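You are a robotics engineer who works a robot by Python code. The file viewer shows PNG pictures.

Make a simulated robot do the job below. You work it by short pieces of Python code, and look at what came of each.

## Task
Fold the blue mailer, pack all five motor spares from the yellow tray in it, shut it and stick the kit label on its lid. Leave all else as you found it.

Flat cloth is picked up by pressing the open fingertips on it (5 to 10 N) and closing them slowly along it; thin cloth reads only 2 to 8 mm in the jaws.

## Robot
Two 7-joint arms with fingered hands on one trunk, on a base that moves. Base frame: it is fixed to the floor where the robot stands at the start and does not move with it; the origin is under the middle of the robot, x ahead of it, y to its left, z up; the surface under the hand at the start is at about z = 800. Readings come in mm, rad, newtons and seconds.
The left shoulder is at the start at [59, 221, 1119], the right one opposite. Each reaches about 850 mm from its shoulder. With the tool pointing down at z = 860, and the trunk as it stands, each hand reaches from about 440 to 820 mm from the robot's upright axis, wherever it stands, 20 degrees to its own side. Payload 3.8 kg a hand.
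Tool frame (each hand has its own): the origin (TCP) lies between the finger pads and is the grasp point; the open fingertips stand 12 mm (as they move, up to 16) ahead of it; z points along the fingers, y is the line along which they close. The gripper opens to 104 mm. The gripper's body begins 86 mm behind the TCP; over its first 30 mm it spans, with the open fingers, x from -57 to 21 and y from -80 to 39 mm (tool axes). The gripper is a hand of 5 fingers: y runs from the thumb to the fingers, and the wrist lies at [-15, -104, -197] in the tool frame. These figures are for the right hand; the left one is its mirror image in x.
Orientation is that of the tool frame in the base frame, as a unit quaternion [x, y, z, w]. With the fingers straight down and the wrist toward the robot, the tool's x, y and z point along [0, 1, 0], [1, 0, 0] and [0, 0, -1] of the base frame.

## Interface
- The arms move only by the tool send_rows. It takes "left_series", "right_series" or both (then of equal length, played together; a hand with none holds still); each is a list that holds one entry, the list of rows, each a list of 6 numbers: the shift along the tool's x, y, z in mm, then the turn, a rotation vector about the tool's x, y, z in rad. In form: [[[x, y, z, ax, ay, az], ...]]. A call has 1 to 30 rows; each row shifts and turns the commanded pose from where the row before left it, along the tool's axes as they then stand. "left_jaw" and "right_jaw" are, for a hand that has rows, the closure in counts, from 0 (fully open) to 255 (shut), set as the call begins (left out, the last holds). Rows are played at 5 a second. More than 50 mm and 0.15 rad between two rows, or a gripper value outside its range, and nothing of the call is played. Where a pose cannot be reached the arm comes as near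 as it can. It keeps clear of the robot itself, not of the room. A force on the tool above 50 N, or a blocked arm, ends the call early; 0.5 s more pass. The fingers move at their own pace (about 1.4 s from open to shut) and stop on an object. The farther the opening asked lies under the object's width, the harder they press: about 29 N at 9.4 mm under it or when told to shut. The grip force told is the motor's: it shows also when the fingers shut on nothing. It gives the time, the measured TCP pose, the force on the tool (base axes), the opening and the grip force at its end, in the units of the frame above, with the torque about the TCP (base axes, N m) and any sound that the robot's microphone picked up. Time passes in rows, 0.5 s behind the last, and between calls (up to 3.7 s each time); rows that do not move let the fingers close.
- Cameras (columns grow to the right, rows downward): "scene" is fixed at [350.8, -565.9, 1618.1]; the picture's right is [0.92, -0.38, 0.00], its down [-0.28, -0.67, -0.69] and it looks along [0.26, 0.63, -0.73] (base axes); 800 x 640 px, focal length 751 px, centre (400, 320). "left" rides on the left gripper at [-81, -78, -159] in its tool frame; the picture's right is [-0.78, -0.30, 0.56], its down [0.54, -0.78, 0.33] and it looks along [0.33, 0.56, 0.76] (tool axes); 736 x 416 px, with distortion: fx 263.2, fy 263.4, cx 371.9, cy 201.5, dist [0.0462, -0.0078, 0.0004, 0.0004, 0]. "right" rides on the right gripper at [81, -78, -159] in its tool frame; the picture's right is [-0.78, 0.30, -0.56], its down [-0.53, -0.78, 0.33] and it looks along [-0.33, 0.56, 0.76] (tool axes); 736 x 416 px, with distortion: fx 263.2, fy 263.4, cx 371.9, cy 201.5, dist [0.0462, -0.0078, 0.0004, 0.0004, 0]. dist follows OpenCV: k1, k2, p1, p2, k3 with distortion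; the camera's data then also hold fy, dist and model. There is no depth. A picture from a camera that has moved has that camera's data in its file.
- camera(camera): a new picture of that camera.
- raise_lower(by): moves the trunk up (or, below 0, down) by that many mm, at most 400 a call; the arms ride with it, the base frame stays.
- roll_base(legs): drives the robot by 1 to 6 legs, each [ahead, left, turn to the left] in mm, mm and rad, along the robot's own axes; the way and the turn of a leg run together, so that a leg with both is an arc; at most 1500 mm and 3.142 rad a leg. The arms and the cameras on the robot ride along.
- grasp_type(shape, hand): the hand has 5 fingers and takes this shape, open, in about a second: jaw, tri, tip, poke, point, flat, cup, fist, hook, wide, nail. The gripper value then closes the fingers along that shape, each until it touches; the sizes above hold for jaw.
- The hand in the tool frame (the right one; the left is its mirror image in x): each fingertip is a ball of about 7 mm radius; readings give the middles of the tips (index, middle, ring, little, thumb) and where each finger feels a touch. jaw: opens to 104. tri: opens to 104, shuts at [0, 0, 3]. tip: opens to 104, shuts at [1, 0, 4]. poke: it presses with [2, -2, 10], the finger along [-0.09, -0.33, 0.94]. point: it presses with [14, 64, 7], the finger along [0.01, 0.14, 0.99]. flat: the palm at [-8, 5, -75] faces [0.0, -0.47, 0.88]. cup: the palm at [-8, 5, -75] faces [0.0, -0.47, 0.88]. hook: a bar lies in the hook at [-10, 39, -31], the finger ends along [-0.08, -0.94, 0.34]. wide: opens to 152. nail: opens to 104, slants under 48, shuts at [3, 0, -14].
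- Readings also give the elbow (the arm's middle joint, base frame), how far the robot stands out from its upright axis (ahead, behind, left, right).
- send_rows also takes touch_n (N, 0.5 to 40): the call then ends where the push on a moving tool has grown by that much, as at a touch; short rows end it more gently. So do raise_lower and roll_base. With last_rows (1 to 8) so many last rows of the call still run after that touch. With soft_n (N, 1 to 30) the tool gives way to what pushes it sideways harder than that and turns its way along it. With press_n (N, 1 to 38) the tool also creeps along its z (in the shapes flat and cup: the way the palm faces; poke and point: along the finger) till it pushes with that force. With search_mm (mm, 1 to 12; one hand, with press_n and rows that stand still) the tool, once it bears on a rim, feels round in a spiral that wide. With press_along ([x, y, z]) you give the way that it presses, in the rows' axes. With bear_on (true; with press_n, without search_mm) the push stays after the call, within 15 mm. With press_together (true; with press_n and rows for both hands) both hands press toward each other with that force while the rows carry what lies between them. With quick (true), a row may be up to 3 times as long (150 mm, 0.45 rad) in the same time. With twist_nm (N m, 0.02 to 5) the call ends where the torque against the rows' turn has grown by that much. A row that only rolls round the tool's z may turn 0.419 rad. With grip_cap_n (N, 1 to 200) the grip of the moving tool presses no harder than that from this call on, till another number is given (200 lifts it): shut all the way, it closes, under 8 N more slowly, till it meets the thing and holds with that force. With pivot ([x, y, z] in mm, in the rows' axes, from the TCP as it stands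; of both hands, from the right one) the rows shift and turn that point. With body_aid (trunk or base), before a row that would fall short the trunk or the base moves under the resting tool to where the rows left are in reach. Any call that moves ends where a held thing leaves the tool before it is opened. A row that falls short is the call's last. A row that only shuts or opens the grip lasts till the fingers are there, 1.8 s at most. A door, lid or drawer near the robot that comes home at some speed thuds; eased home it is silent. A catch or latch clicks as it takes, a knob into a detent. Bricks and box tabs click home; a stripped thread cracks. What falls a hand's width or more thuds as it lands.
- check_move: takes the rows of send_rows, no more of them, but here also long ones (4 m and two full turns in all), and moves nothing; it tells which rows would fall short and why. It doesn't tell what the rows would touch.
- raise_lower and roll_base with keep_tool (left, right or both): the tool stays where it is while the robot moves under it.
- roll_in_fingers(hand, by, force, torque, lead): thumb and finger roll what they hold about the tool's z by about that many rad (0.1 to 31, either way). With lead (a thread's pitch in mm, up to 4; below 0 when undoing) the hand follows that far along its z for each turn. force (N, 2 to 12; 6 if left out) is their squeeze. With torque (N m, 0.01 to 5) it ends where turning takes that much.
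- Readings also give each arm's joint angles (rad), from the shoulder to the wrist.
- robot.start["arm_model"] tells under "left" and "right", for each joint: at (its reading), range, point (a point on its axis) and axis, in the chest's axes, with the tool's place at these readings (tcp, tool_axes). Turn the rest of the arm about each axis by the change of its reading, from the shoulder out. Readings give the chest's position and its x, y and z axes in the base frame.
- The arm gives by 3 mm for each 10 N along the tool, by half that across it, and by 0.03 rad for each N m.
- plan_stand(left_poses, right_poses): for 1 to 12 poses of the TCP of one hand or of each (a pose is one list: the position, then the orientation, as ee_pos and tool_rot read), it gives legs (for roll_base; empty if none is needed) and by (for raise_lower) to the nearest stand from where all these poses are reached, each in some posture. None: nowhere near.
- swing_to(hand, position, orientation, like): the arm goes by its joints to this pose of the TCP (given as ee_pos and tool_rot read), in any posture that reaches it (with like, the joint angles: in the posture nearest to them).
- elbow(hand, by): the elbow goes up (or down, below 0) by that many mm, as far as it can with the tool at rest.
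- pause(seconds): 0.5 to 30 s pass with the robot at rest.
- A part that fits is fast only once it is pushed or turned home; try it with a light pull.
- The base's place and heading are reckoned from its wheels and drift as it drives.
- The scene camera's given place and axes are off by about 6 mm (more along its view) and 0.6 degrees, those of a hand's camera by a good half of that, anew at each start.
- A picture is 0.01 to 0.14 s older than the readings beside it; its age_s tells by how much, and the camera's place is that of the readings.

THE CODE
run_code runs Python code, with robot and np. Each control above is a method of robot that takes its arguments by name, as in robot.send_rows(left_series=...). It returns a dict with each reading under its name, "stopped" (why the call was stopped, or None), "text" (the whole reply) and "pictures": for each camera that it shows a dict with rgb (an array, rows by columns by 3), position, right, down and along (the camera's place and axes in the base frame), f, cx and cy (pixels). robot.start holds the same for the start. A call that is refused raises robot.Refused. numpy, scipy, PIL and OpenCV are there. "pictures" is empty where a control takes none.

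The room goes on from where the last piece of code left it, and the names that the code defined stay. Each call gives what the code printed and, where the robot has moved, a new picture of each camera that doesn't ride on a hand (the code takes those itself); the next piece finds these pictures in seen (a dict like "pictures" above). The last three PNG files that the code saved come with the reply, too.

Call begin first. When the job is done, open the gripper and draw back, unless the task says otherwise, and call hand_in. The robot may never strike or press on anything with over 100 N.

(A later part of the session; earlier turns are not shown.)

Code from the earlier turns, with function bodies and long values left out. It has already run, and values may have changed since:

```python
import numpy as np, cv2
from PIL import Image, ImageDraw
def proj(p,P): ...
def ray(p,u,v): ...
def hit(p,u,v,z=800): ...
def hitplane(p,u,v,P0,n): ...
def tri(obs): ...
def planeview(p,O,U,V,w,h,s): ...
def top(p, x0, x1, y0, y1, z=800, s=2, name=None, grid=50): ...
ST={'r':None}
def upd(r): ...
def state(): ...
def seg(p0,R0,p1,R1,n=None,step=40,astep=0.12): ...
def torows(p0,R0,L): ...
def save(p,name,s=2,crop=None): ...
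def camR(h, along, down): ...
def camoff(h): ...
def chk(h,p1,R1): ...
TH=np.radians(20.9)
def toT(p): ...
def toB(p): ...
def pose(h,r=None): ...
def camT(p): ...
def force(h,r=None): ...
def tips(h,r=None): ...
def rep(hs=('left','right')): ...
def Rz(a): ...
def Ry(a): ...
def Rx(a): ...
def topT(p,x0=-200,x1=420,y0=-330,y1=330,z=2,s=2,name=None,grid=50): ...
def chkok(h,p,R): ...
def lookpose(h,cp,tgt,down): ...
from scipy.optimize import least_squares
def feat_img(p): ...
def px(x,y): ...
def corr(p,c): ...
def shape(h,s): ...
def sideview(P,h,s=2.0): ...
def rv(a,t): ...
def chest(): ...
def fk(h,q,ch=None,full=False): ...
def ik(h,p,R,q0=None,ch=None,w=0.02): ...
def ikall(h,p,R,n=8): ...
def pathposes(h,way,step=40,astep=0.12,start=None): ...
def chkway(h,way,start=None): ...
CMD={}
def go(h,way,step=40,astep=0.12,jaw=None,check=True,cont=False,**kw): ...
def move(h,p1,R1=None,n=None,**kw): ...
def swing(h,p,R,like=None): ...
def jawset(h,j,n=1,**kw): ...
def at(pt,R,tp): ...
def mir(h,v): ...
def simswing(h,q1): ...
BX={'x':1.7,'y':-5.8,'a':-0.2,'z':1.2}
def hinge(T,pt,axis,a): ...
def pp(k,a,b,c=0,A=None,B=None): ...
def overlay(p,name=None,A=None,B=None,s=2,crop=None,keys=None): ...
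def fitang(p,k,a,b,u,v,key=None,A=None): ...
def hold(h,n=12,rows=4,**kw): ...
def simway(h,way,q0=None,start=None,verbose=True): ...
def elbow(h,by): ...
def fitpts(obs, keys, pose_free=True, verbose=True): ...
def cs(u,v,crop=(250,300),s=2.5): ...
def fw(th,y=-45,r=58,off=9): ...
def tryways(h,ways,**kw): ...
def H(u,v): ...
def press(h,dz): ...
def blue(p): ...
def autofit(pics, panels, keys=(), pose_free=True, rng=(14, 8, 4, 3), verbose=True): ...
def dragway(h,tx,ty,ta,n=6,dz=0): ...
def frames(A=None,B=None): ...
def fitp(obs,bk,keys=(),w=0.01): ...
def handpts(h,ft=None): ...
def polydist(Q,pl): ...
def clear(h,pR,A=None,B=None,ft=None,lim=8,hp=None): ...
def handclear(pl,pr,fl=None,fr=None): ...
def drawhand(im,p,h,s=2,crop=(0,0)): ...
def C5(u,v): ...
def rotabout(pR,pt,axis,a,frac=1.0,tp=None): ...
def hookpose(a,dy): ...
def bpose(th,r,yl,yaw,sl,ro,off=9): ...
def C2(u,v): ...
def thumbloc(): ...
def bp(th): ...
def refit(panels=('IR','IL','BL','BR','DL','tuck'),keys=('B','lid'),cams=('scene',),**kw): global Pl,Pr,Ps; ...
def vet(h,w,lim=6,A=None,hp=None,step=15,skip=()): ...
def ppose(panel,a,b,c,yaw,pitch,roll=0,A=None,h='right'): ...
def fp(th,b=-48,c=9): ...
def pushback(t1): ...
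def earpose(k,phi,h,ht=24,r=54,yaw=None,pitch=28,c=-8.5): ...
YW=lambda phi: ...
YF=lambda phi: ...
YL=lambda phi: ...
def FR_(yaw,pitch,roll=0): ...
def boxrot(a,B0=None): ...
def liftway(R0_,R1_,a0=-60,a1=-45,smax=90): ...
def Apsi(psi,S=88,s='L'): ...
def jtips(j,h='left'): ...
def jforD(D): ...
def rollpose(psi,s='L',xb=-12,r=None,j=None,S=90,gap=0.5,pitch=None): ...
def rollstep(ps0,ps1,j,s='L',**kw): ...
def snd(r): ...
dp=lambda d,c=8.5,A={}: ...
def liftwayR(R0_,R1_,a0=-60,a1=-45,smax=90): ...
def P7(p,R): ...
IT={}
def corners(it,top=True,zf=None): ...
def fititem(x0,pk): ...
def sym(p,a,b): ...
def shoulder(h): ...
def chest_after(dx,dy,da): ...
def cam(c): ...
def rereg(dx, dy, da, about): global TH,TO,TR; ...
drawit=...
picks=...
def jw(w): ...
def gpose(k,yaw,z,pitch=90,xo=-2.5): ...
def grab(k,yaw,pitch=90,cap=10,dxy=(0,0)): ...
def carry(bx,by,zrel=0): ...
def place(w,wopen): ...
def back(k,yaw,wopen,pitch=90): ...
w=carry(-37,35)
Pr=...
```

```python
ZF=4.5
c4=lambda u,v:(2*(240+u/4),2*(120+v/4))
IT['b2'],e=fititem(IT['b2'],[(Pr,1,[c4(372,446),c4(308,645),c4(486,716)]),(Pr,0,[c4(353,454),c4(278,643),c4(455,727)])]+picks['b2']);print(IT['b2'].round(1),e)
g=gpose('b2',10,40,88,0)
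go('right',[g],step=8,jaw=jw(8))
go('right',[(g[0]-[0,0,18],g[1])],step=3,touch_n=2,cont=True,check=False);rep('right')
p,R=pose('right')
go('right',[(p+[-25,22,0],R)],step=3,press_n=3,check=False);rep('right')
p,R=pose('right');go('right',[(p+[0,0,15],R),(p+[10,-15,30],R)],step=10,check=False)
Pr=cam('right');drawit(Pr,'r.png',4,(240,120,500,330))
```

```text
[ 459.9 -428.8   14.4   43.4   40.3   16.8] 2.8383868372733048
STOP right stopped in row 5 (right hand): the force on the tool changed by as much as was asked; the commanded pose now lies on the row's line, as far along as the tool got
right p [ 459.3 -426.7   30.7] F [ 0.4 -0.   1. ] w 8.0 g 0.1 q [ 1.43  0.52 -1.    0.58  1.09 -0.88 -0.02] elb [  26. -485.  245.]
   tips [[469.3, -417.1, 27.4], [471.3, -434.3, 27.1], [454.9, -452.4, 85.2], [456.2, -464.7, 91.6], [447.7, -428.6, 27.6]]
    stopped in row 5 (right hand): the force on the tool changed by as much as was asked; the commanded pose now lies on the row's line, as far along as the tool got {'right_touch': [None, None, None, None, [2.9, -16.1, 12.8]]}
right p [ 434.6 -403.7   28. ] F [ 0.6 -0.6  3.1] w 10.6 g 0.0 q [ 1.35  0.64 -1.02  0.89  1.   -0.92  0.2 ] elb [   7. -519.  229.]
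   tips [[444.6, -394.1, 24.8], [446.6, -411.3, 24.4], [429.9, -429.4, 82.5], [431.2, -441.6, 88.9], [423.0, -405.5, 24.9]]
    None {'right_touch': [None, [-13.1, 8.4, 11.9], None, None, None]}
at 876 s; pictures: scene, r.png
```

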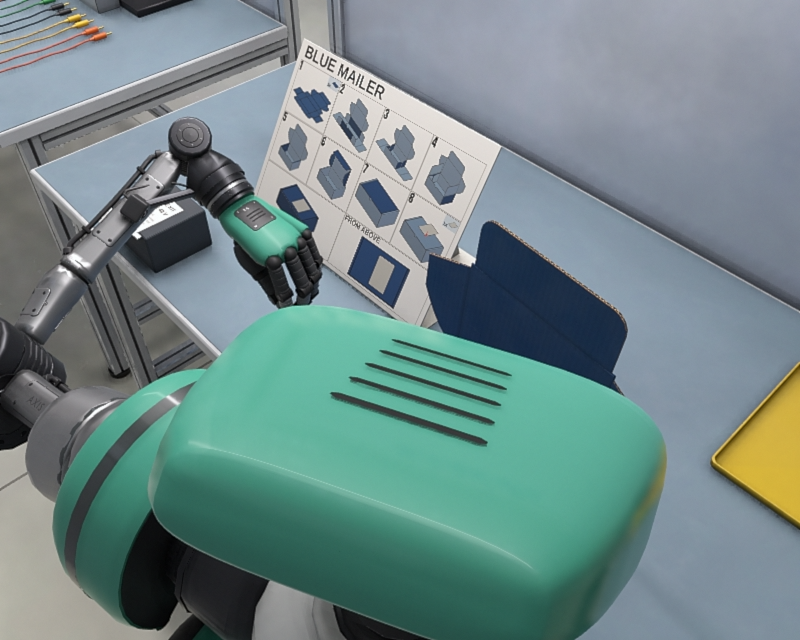

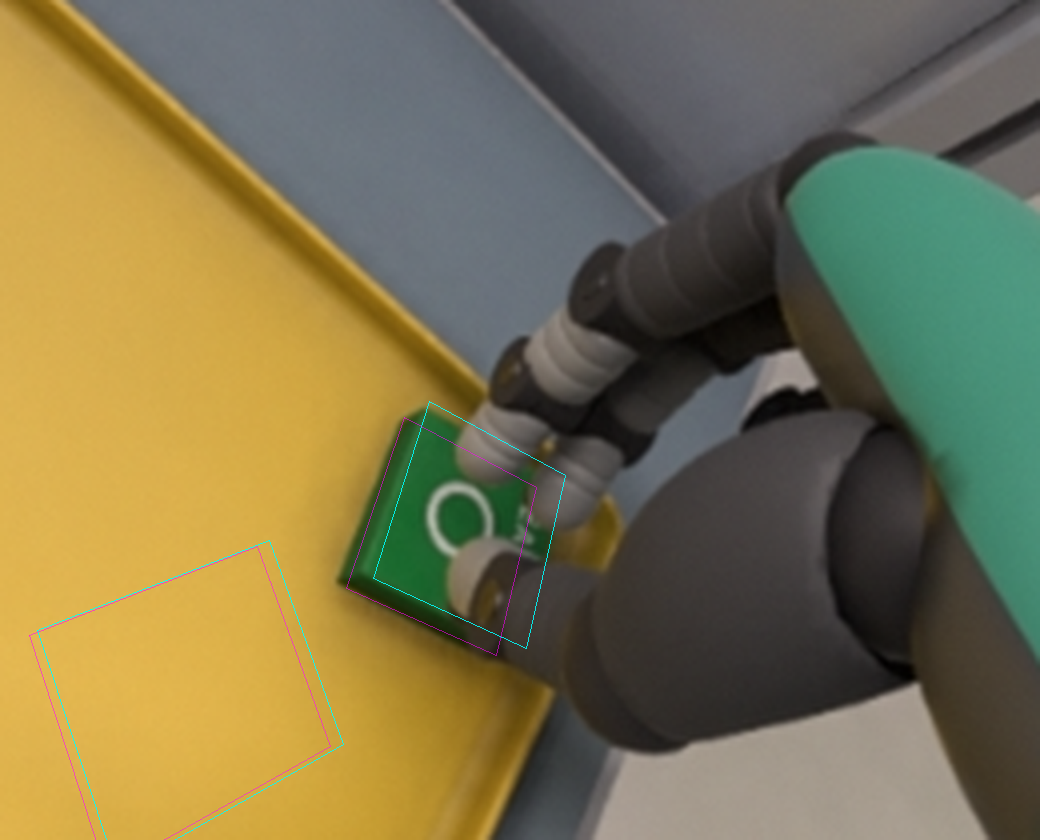

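```python
IT['b2'],e=fititem(IT['b2'],[(Pr,1,[c4(422,409),c4(366,589)]),(Pr,0,[c4(402,420),c4(339,582)])]*2+picks['b2']);print(IT['b2'].round(1),corners(IT['b2']).round(1).tolist())
jawset('right',jw(72),1);ft=np.array(ST['r']['right_fingertips']);R=FR_(0,92)
g=at([481,-413,36],R,ft[1]);print(chkway('right',[g,(g[0]-[0,0,22],R)]))
go('right',[(g[0]+[0,0,12],R),g],step=10)
Pr=cam('right');drawit(Pr,'r0.png',4,(240,120,500,330))
go('right',[(g[0]-[0,0,22],R)],step=2,touch_n=2.5,cont=True,check=False);rep('right')
Pr=cam('right');drawit(Pr,'r.png',4,(240,120,500,330))
```

```text
[ 459.5 -428.3   15.4   42.4   40.7   16.8] [[474.5, -403.1, 16.8], [485.3, -442.2, 16.8], [444.4, -453.5, 16.8], [433.6, -414.3, 16.8]]
(True, 'every row is in reach')
right p [ 439.9 -402.5   18.8] F [-1.3  0.6  1.9] w 70.2 g 0.0 q [ 1.39  0.54 -1.03  0.76  0.9  -0.98  0.38] elb [  19. -493.  230.]
   tips [[483.2, -394.5, 13.5], [481.1, -411.8, 14.8], [434.3, -427.3, 73.6], [433.9, -439.7, 80.0], [396.0, -402.7, 17.1]]
    None {'right_touch': [None, [-8.9, 51.3, 2.3], None, None, None]}
at 881 s; pictures: scene, r0.png, r.png
```

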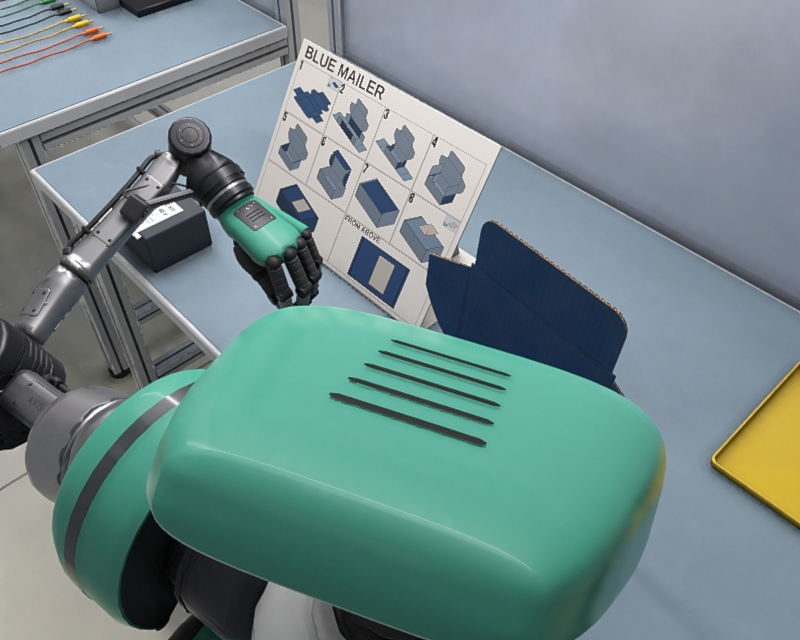

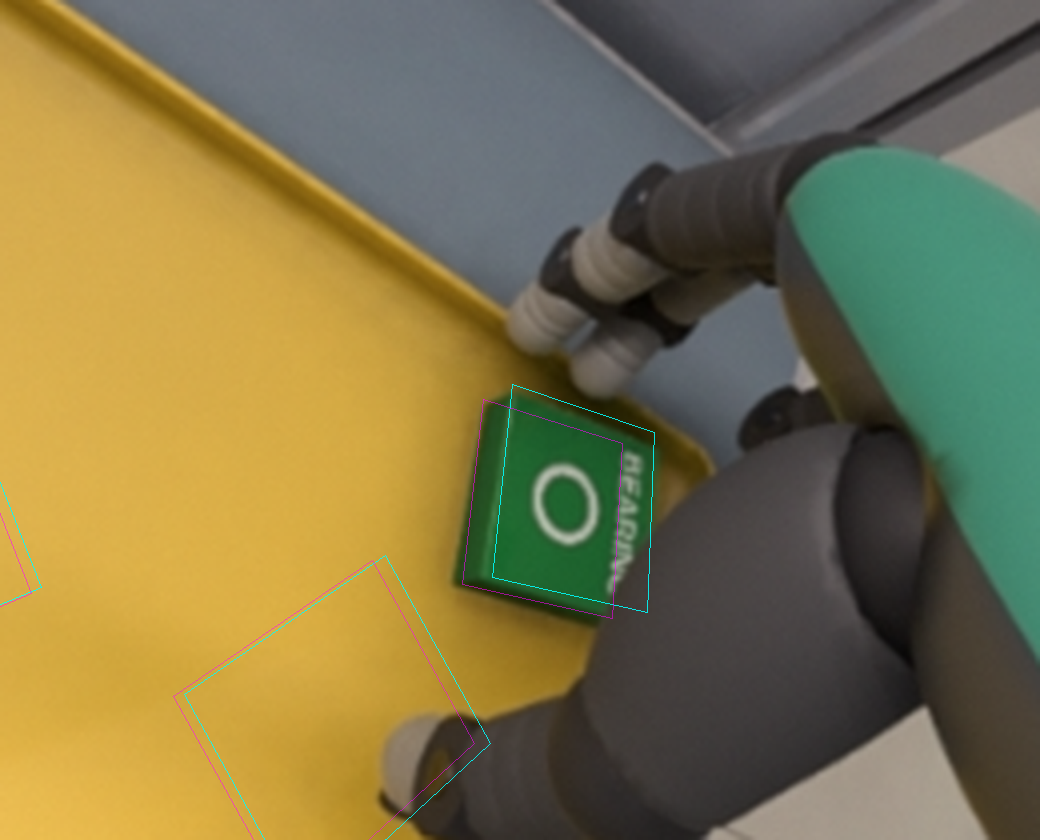

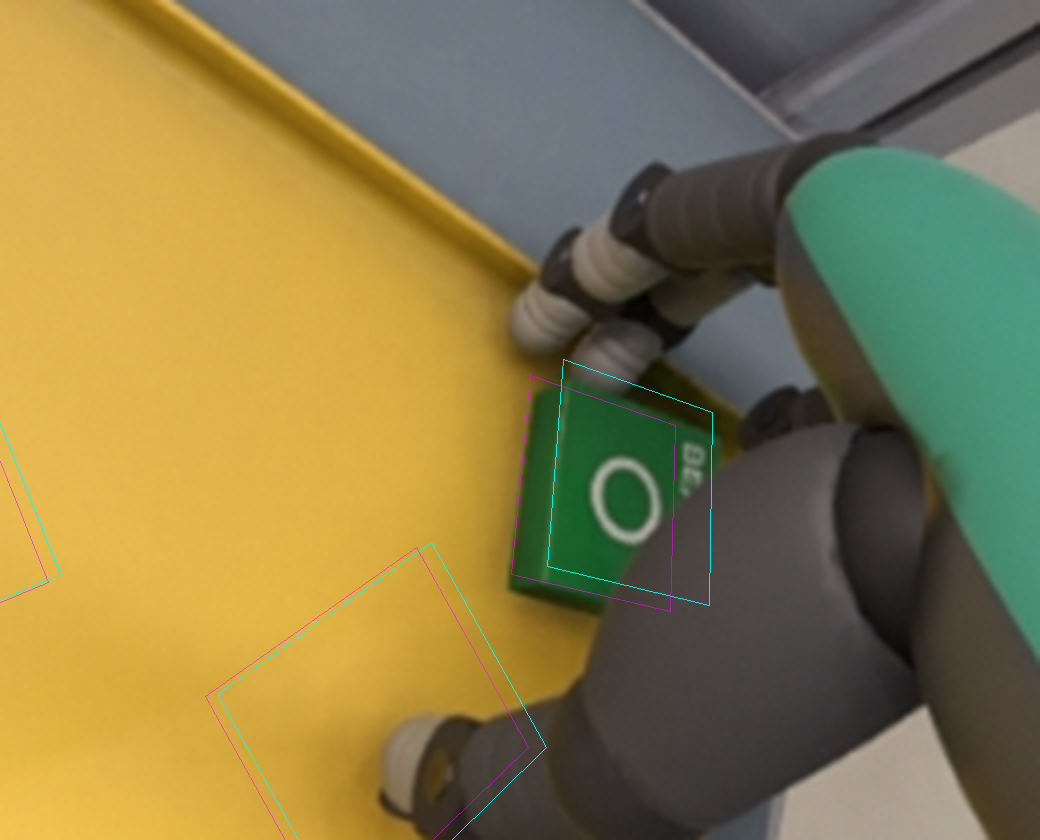

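```python
p,R=pose('right')
go('right',[(p+[-8,0,-1],R),(p+[-6,-10,-1],R),(p+[-22,-14,-1],R)],step=2.5,check=False);rep('right')
p,R=pose('right');go('right',[(p+[4,0,0],R),(p+[4,0,30],R),(p+[15,-10,32],FR_(10,90))],step=10,check=False)
Pr=cam('right');drawit(Pr,'r.png',4,(240,120,500,330))
```

```text
right p [ 416.9 -419.5   17.5] F [ 0.3 -1.7  2.5] w 70.3 g 0.1 q [ 1.32  0.66 -1.02  0.96  0.89 -1.03  0.44] elb [   4. -527.  226.]
   tips [[460.1, -411.6, 11.9], [458.1, -428.5, 12.9], [411.5, -444.2, 72.4], [411.1, -456.5, 78.8], [372.9, -419.6, 16.1]]
    None {'right_touch': [None, [-12.3, 42.3, 11.3], None, None, None]}
at 887 s; pictures: scene, r.png
```

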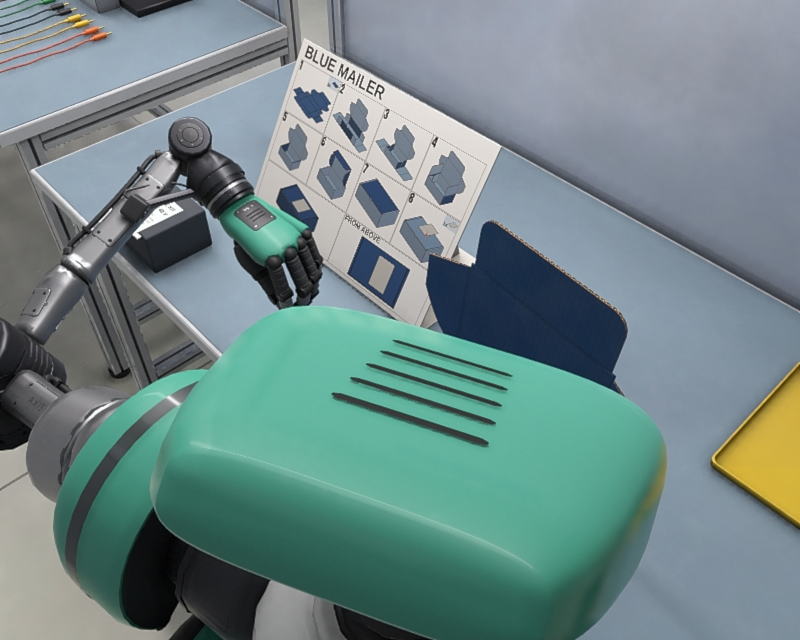

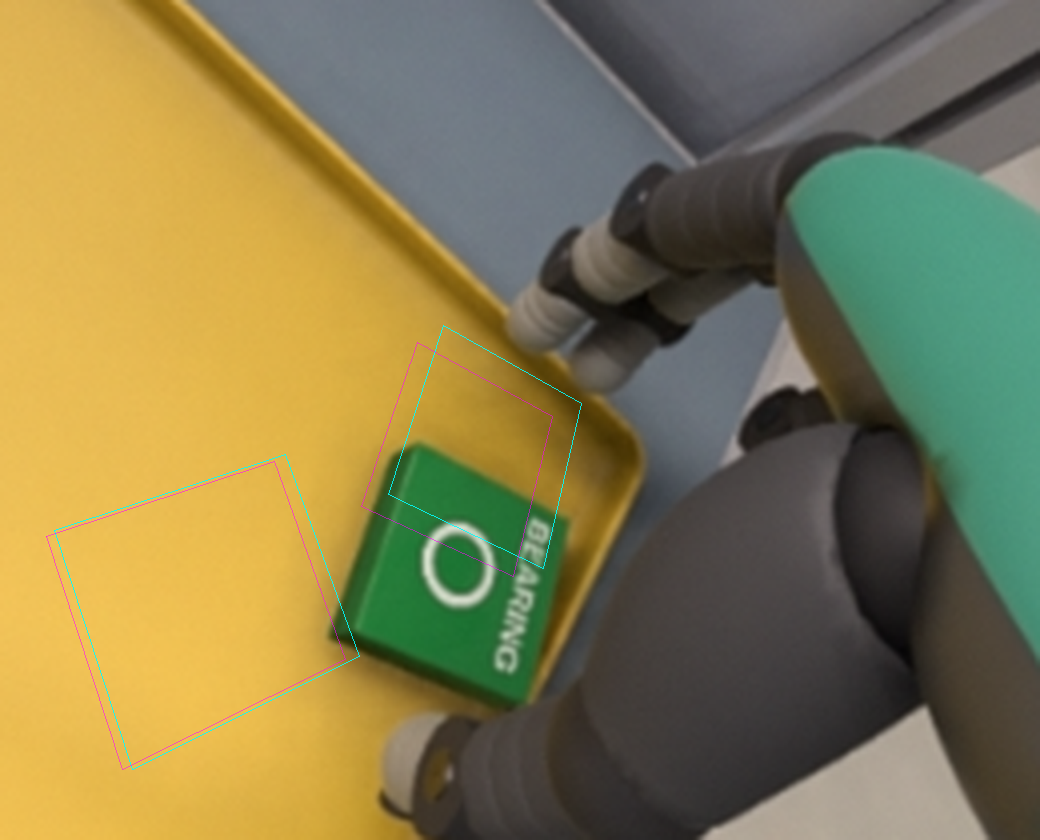

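```python
x0=IT['b2'].copy();x0[0]-=28
def f(x):
    it=np.r_[x,42,42,18];o=[]
    for t,uvs in[(True,[(420,442),(569,520),(527,705),(356,634)]),(False,[(396,455),(330,637)])]:
        U=proj(Pr,corners(it,t))
        for uv in uvs: d=U-np.array(H(*c4(*uv)));o.append(d[np.argmin(np.linalg.norm(d,axis=1))])
    return np.concatenate(o)
s=least_squares(f,x0[:3]);IT['b2']=np.r_[s.x,42,42,18];print(IT['b2'].round(1),np.abs(s.fun).max(),corners(IT['b2']).round())
go('right',[gpose('b2',IT['b2'][2],42,90,0)],jaw=jw(54))
grab('b2',IT['b2'][2]);Pr=cam('right');save(Pr,'r0.png',4,(240,120,500,330))
if 33<ST['r']['right_width']<45:
    w=carry(-36,-35)
    if w:
        place(w,52)
        Pr=cam('right');save(Pr,'r.png')
```

```text
[ 432.5 -438.9   14.4   42.    42.    18. ] 1.146236160779722 [[ 448. -413.   18.]
 [ 458. -454.   18.]
 [ 417. -465.   18.]
 [ 407. -424.   18.]]
STOP right stopped in row 6 (right hand): the force on the tool changed by as much as was asked; the commanded pose now lies on the row's line, as far along as the tool got
touch [ 434.  -437.5   15.4] [ 1.  -0.2  1.7] [[465.2, -421.2, 10.6], [469.4, -437.3, 11.0], [400.3, -446.6, 11.6]] [None, [-13.4, 33.6, 11.9], None, None, [4.2, -39.5, 11.8]]
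grip 37.4 9.8 [-0.  -0.   1.6] [[10.2, 20.8, 4.2], [-7.7, 20.1, 3.7], None, None, [0.0, -23.1, 3.2]]
lift 37.4 [-0.3 -0.1 -0.7] [[8.8, 19.1, 4.3], [-7.1, 18.7, 3.7], None, None, [0.1, -23.0, 3.3]] []
path True hands 196
carried 35.7 [[8.9, 18.6, 4.2], [-9.3, 19.9, 4.2], None, None, [0.3, -23.5, 3.3]]
STOP right stopped in row 5 (right hand): the force on the tool changed by as much as was asked; the commanded pose now lies on the row's line, as far along as the tool got
down [-36.5 -36.8  16. ] [ 0.5 -0.4  1.7]
52.1 [None, [-8.0, 48.4, -0.9], None, None, None] []
at 905 s; pictures: scene, r0.png, r.png
```

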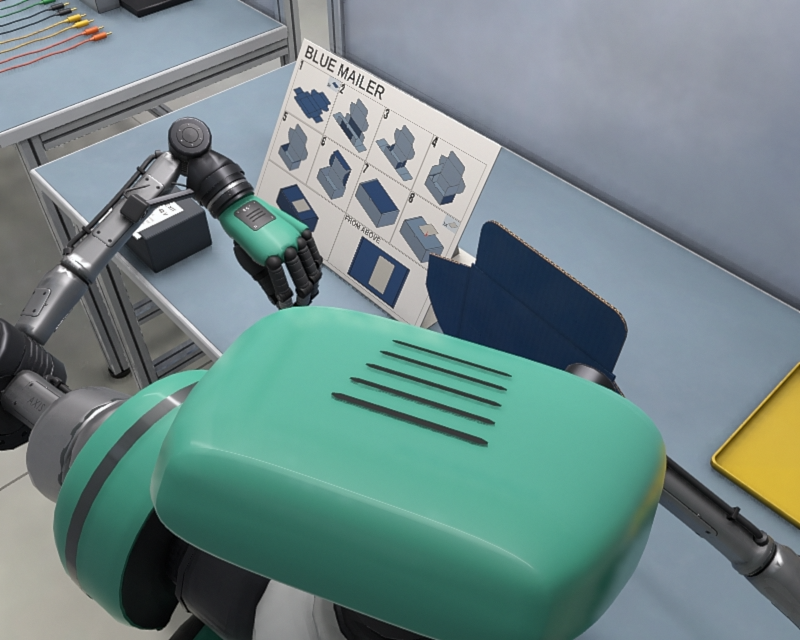

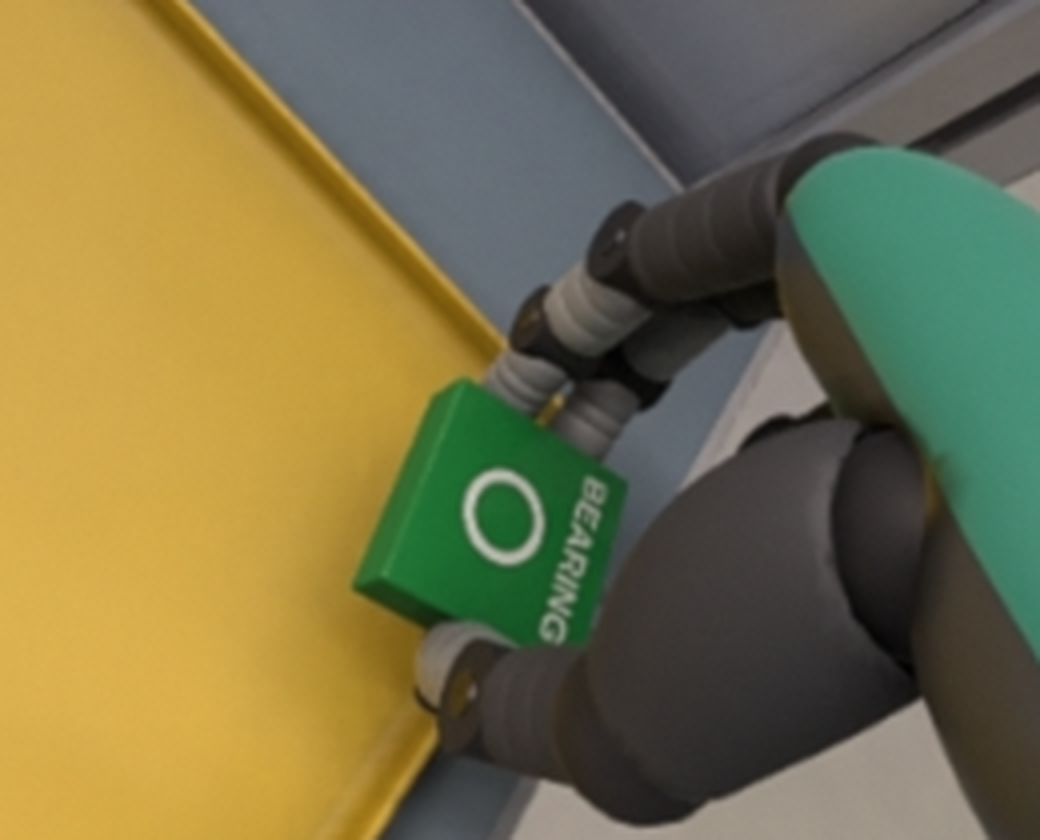

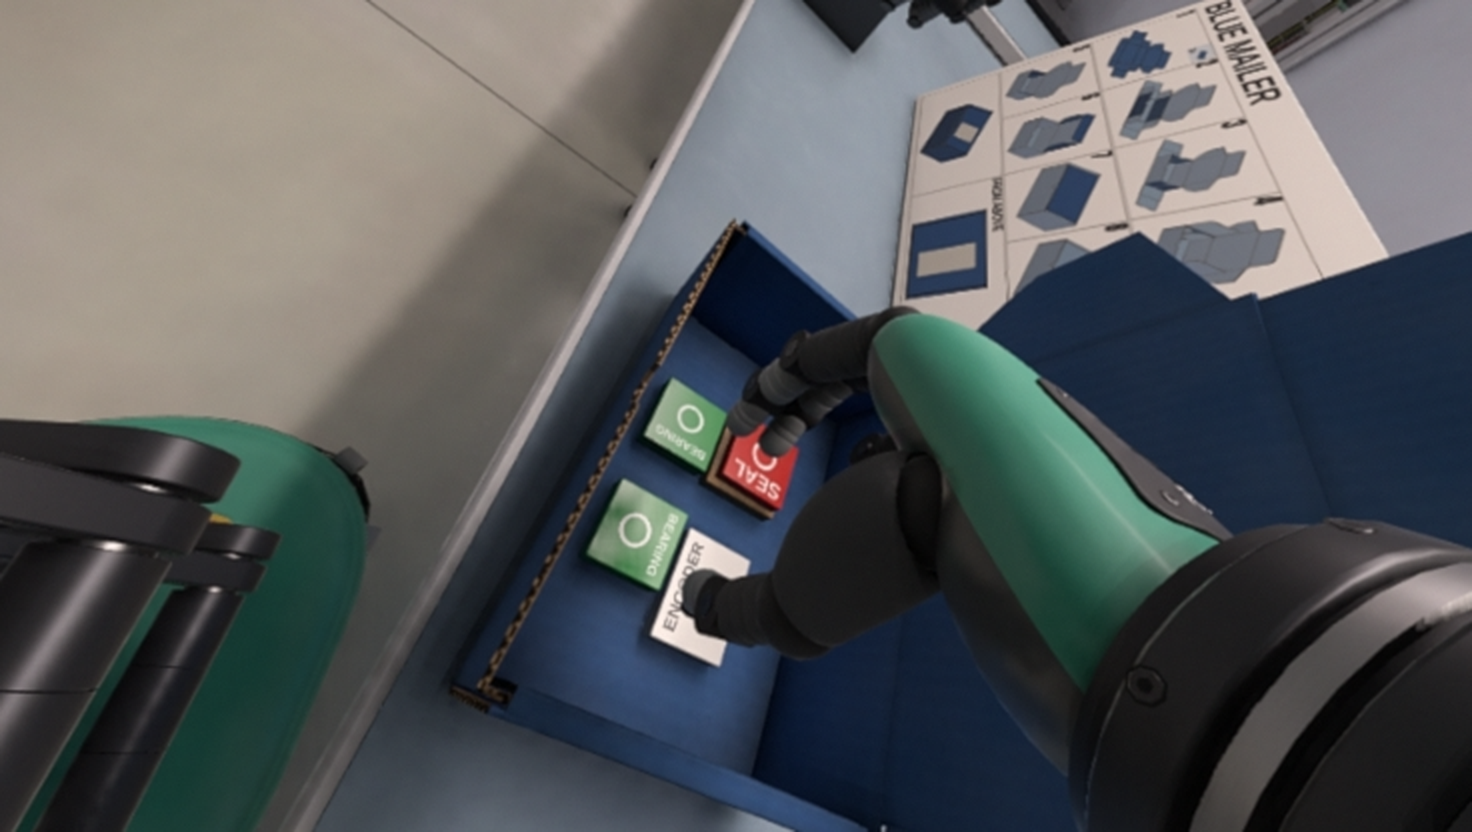

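```python
w=[(np.array([-15,-130,116]),FR_(88,86)),(np.array([-10,-260,116]),FR_(88,80)),(np.array([20,-380,110]),FR_(88,65))]
ok=vet('right',w,lim=5,hp=handpts('right'));print(ok)
if ok:
    go('right',w)
    r=upd(robot.raise_lower(by=80));CMD.clear()
    x,y,hd=r['robot x, y, heading'];tgt=toB([-385,-10,0]);d=Rz(-np.degrees(TH))@(tgt-[x,y,800])
    r=upd(robot.roll_base(legs=[[0,0,float(TH-hd)],[float(d[0]),float(d[1]),0]]));CMD.clear();print(r['stopped'],r['robot x, y, heading']);rep()
    Pl=cam('left');Pr=cam('right');Ps=cam('scene')
    autofit([Ps],['SL','SR','DL','DR','tuck','F'],['B','F'],rng=(6,4,3));BXs=dict(BX)
    overlay(Pl,'l.png');overlay(Pr,'r.png');overlay(Ps,'s.png',crop=(250,200,750,640))
```

```text
True
None [256.3, -268.0, 0.36]
left p [-36.2 368.6 254.4] F [-0.9  0.  -0.4] w 0.0 g 9.9 q [ 0.27  1.03  0.34  1.63  2.12 -2.01 -1.23] elb [-293.  466.  259.]
   tips [[-42.9, 362.3, 252.4], [-26.0, 364.8, 253.0], [-8.9, 362.5, 255.7], [5.0, 363.5, 266.8], [-36.1, 371.2, 252.3]]
right p [ -50.6 -247.3  192.4] F [ 0.5  0.  -0.1] w 52.5 g 0.1 q [ 1.01  1.79 -1.22  2.17  2.71 -0.89 -1.58] elb [-371. -522.  426.]
   tips [[-52.0, -215.5, 202.1], [-35.1, -218.1, 202.7], [-32.0, -281.2, 239.6], [-22.3, -288.1, 245.2], [-56.7, -277.7, 175.4]]
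{'x': 3.6, 'y': -6.9, 'a': -5.0, 'z': 1.2, 'p': 0.0, 'r': 0.0} {'B': 86.0, 'F': 83.2} n [302] med 0.51
at 912 s; pictures: scene, l.png, r.png, s.png
```

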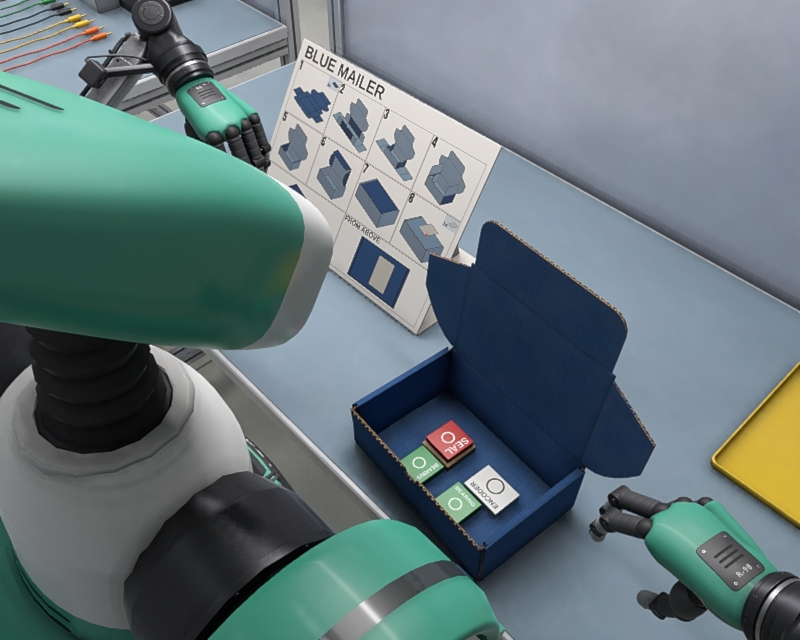

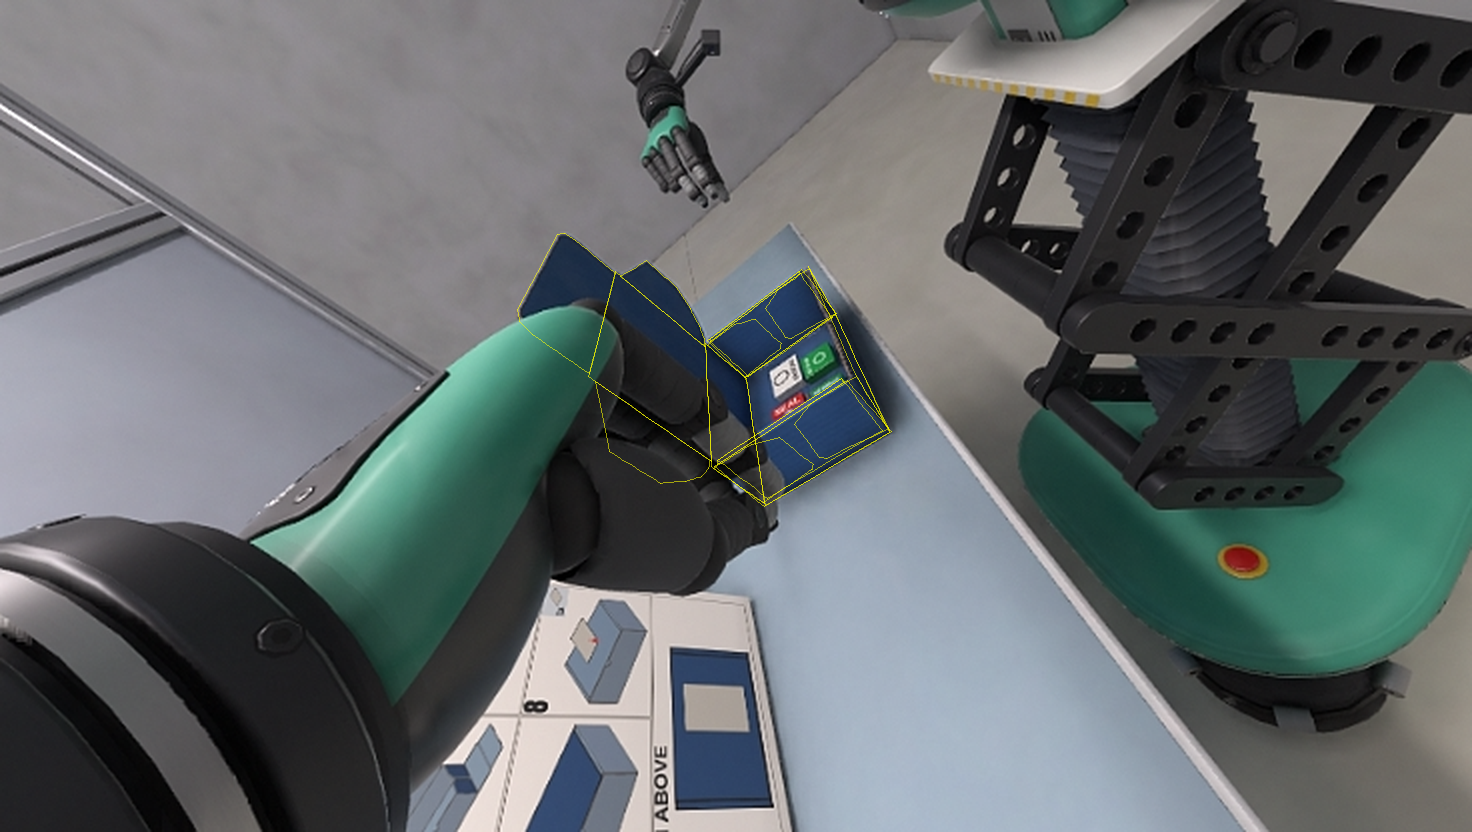

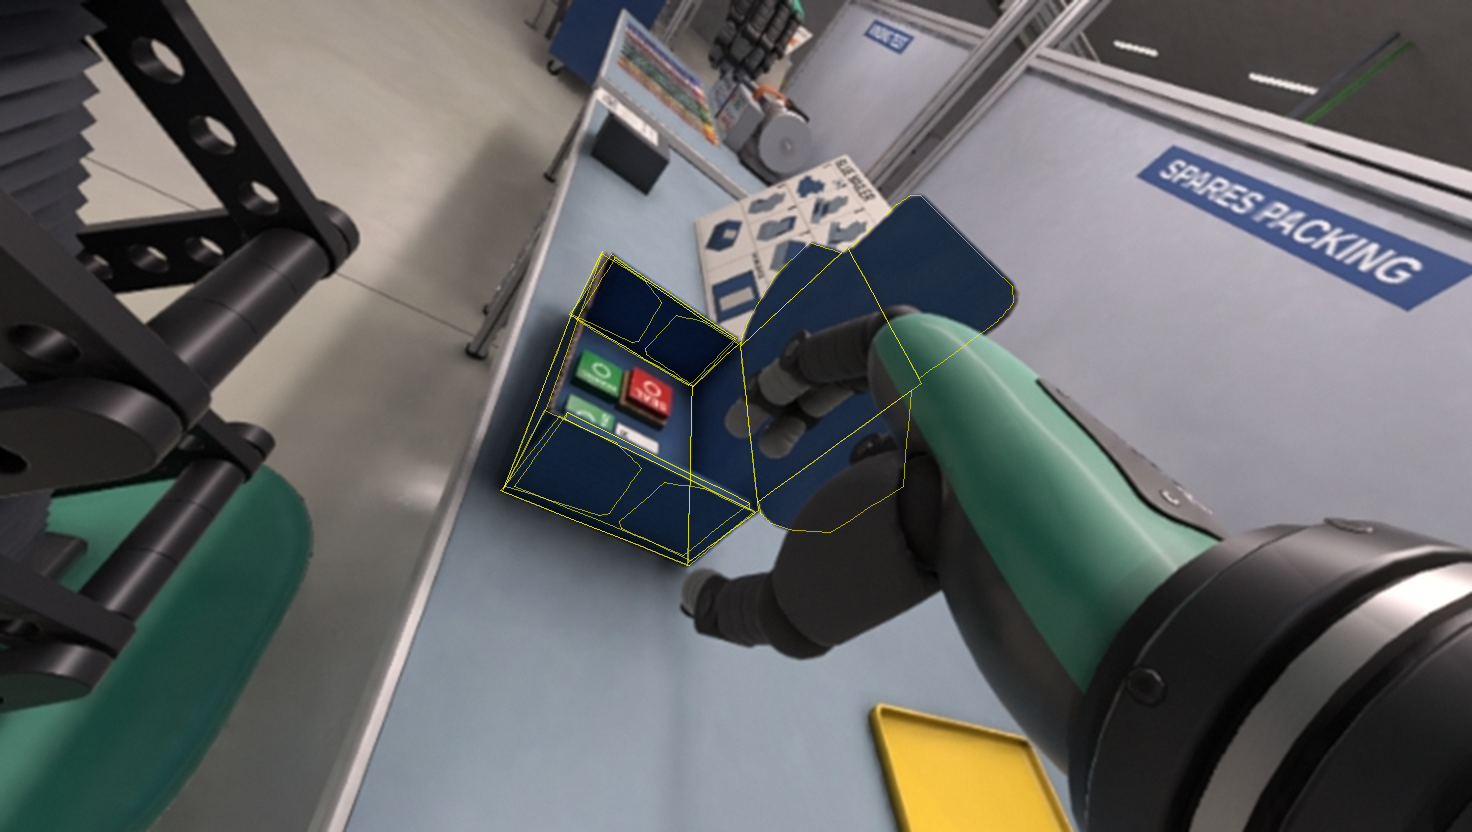

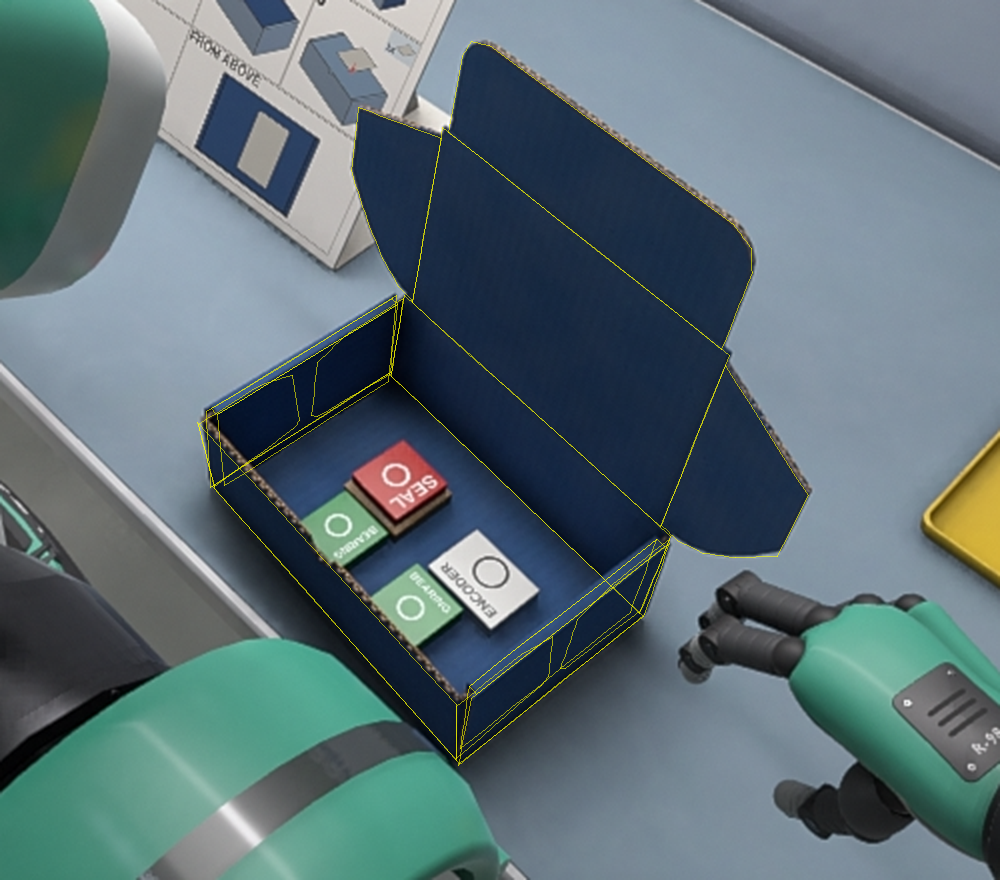

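```python
autofit([Pl,Pr],['SL','SR','DL','DR','tuck','F','B'],[],rng=(6,4,3))
rereg(BX['x']-BXs['x'],BX['y']-BXs['y'],0,[BXs['x'],BXs['y']]);BX.update(BXs)
def holdpose(h,y): return (pp('base',-79,y,58),FR_(BX['a'],90))
for h,y in(('right',-25),('left',25)):
    print(h);ikall(h,*holdpose(h,y),n=5)
def tuckpose(T,lam,h='right',lag=0,pitch=15,r=52,b=84,B=88):
    m=1 if h=='left' else -1;A={'tuck':T,'lid':lam,'B':B}
    F_=frames({**A,'tuck':T+lag})['tuck'];a_,b_,c_=F_[:3,0],F_[:3,1],F_[:3,2]
    z=-m*b_*np.cos(np.radians(pitch))-a_*np.sin(np.radians(pitch));y=-c_;R=np.c_[np.cross(y,z),y,z]
    return at(pp('tuck',r,b*m,0,A=A),R,[0,0,3]),A
TRI=np.array([[9,8,4],[-9,8,4],[-23.7,-7.1,-54.7],[-36.3,-7.4,-62.5],[0,-8.5,3.]]);hpT=handpts('right',TRI)
q=None
for T in(0,25,50,75,103):
    pR,A=tuckpose(T,0,lag=min(T,15));q,e,m=ik('right',*pR,q)
    print(T,pR[0].round(),q.round(2),round(e),round(m,2),clear('right',pR,A=A,lim=6,hp=hpT),fk('right',q,full=True)[2][3].round())
```

```text
{'x': 3.3, 'y': -7.1, 'a': -5.5, 'z': 1.2, 'p': 0.0, 'r': 0.0} {} n [233, 250] med 0.51
TO [ 613.8 -123.3  800. ] TH 20.9
right
  q [-0.19  0.05 -0.8   2.35  2.51  1.62 -2.5 ] margin 0.16 elbow [-407. -223.  111.]
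  q [ 1.64  0.37 -2.08  2.35 -2.5   1.6  -0.92] margin 0.16 elbow [ -66. -313.  379.]
  q [ 1.34  0.49 -1.87  2.35  0.47 -1.75  1.99] margin 0.16 elbow [ -93. -344.  305.]
left
  q [-0.16  0.18 -0.73  2.42 -0.4  -1.58  0.53] margin 0.09 elbow [-396.  246.  111.]
  q [ 1.65  0.54 -2.12  2.42 -2.62  1.47 -1.12] margin 0.09 elbow [-82. 339. 381.]
  q [ 1.13  0.69 -1.7   2.42  0.3  -1.64  1.65] margin 0.09 elbow [-138.  376.  271.]
  q [ 1.85  0.41 -2.27  2.42  0.6  -1.37  2.2 ] margin 0.09 elbow [-70. 307. 432.]
0 [  82. -101.  286.] [ 0.65  1.32 -0.74  2.25  1.3  -0.24  1.44] 0 0.27 {'mid-tuck': -1, 'idx-tuck': -1, 'thb-tuck': 0} [-280. -508.  332.]
25 [ 60. -99. 282.] [ 0.24  1.23 -0.57  2.23  1.    0.3   0.95] 0 0.28 {'mid-tuck': 1, 'idx-tuck': -3, 'thb-tuck': 0} [-306. -500.  291.]
50 [ 41. -97. 268.] [ 0.27  1.15 -0.7   2.1   0.69  0.66  0.8 ] 0 0.41 {'mid-tuck': 1, 'idx-tuck': -3, 'thb-tuck': 0} [-301. -489.  268.]
75 [ 30. -96. 248.] [ 0.2   0.92 -0.59  1.89  0.24  0.96  0.78] 0 0.62 {'mid-tuck': 1, 'idx-tuck': -3, 'thb-tuck': 0} [-303. -453.  213.]
103 [ 29. -96. 223.] [ 0.36  0.78 -0.66  1.61  0.    1.33  0.54] 0 0.68 {'mid-tuck': 1, 'idx-tuck': -3, 'thb-tuck': 0} [-266. -423.  192.]
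at 912 s; pictures: none, as the robot has not moved
```

```python
Tb=frames()['base'];im=Image.fromarray(planeview(Ps,(Tb@[80,120,17,1])[:3],-Tb[:3,1],-Tb[:3,0],240,160,4));d=ImageDraw.Draw(im,'RGBA')
for v in range(-60,81,20): d.line([(0,(80-v)*4),(960,(80-v)*4)],fill=(255,255,0,70));d.text((2,(80-v)*4),str(v),fill='red')
for v in range(-100,101,20): d.line([((120-v)*4,0),((120-v)*4,640)],fill=(255,255,0,70));d.text(((120-v)*4,2),str(v),fill='red')
im.save('t.png')
shape('left','point');PTL=np.array(ST['r']['left_fingertips'][0]);hpL=handpts('left')
for yaw in(-90,-75,-60):
  for pitch in(85,95):
    pR=at(pp('base',-14,-1,8.3),FR_(yaw,pitch),PTL);q,e,m=ik('left',*pR,[0.1,0.7,-0.6,2.1,0.9,-1.2,-0.6])
    print(yaw,pitch,clear('left',pR,A={'tuck':103,'DR':108},lim=15,hp=hpL),round(e),round(m,2),handclear(pR,tuckpose(103,0,lag=15)[0],fr=TRI))
```

```text
-90 85 {'idx-base': 0, 'palm-BL': 13, 'palm-SL': 10, 'thb-SL': 14, 'palm-PL': 8, 'thb-PL': 9, 'palm-IL': 8, 'thb-IL': 9, 'idx-table': 2} 0 0.66 162
-90 95 {'idx-base': 0, 'cuff-tuck': 8, 'idx-table': 2} 0 0.62 149
-75 85 {'idx-base': 0, 'palm-SL': 7, 'palm-PL': 5, 'thb-PL': 12, 'palm-IL': 5, 'thb-IL': 12, 'lit-IL': 14, 'idx-table': 2} 0 0.48 168
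-75 95 {'idx-base': 0, 'idx-table': 2} 0 0.47 154
-60 85 {'idx-base': 0, 'thb-F': 10, 'palm-FL': 10, 'palm-SL': 7, 'palm-PL': 5, 'palm-IL': 5, 'lit-IL': 12, 'idx-table': 2} 0 0.33 169
-60 95 {'idx-base': 0, 'idx-table': 2} 0 0.35 155
at 913 s; pictures: scene, t.png
```

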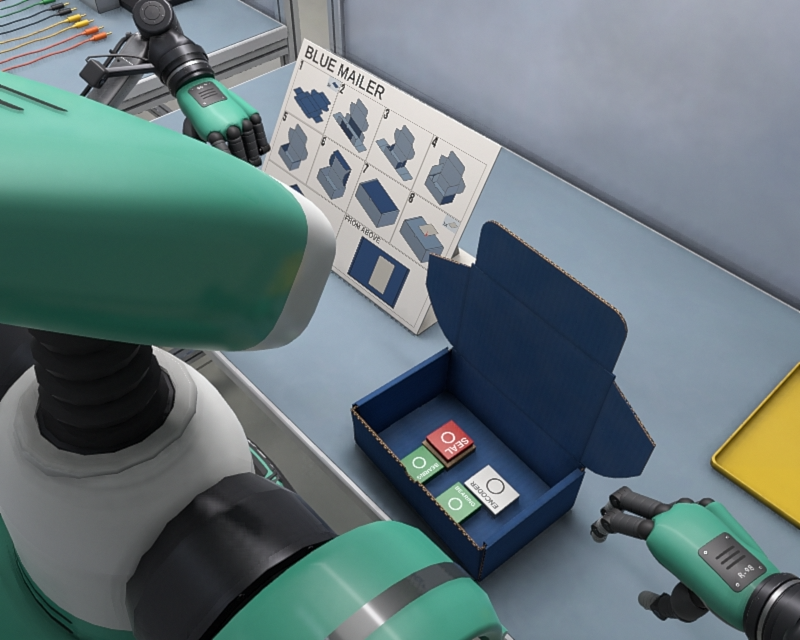

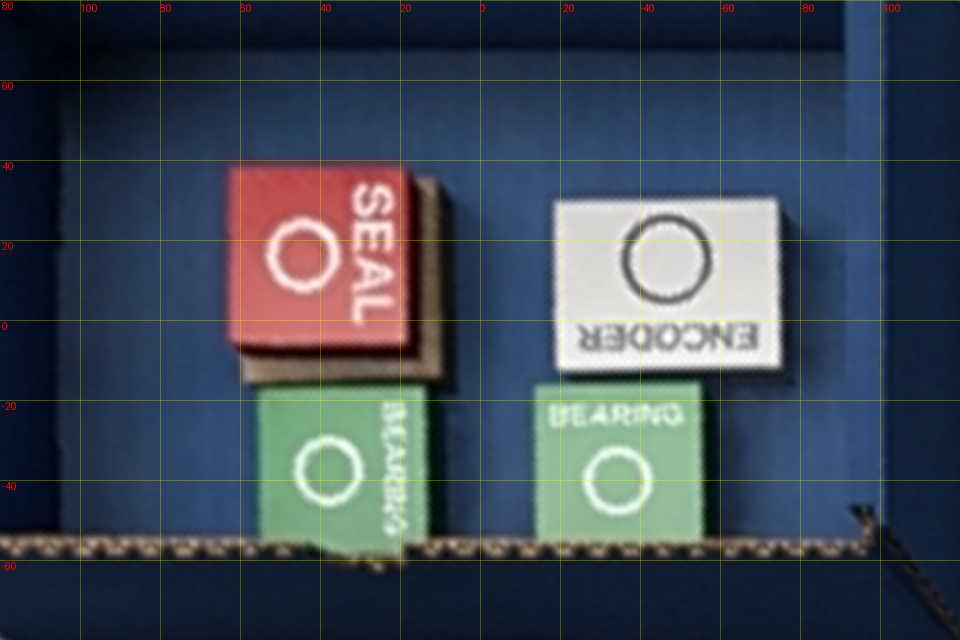

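```python
RHL=FR_(-72,96);t=pp('base',-8,-4.5,0)
w=[at([-30,200,170],FR_(-80,75),PTL),at(np.r_[t[:2],112]+[-10,40,0],FR_(-72,90),PTL),at(np.r_[t[:2],70],RHL,PTL),at(np.r_[t[:2],28],RHL,PTL)]
ok=vet('left',w,lim=6,hp=hpL);print(ok,handclear(w[-1],pose('right')))
if ok:
    go('left',w,step=35)
    Pl=cam('left');save(Pl,'l0.png',3,(240,80,560,320))
    go('left',[at(np.r_[t[:2],4],RHL,PTL)],step=3,touch_n=2.5,cont=True,check=False);rep('left')
    p,R=pose('left');go('left',[(p-[0,0,8],R)],step=2,check=False);rep('left')
    Pl=cam('left');save(Pl,'l.png',3,(240,80,560,320))
```

```text
True 233
STOP left stopped in row 8 (left hand): the force on the tool changed by as much as was asked; the commanded pose now lies on the row's line, as far along as the tool got
left p [-9.4 53.3 14.6] F [ 0.3 -0.9  0.1] w 0.0 g 0.0 q [ 0.41  0.65 -0.71  2.05  0.92 -1.29 -0.39] elb [-248.  369.  171.]
   tips [[-2.9, -10.1, 7.6], [-1.1, 57.8, 71.8], [13.3, 63.9, 77.8], [24.7, 66.8, 82.2], [-16.0, 15.9, 39.3]]
    stopped in row 8 (left hand): the force on the tool changed by as much as was asked; the commanded pose now lies on the row's line, as far along as the tool got {'left_touch': [[-13.5, 63.0, 6.2], None, None, None, None]}
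left p [-10.9  51.6  13.4] F [ 0.6  3.6 11.7] w 95.9 g 0.1 q [ 0.4   0.65 -0.71  2.04  0.93 -1.26 -0.41] elb [-252.  375.  173.]
   tips [[-4.3, -11.9, 8.0], [-2.9, 57.5, 70.5], [11.4, 63.8, 76.4], [22.9, 66.8, 80.9], [-17.6, 14.9, 39.0]]
    None {'left_touch': [[-15.2, 68.7, 5.1], None, None, None, None]}
at 920 s; pictures: scene, l0.png, l.png
```

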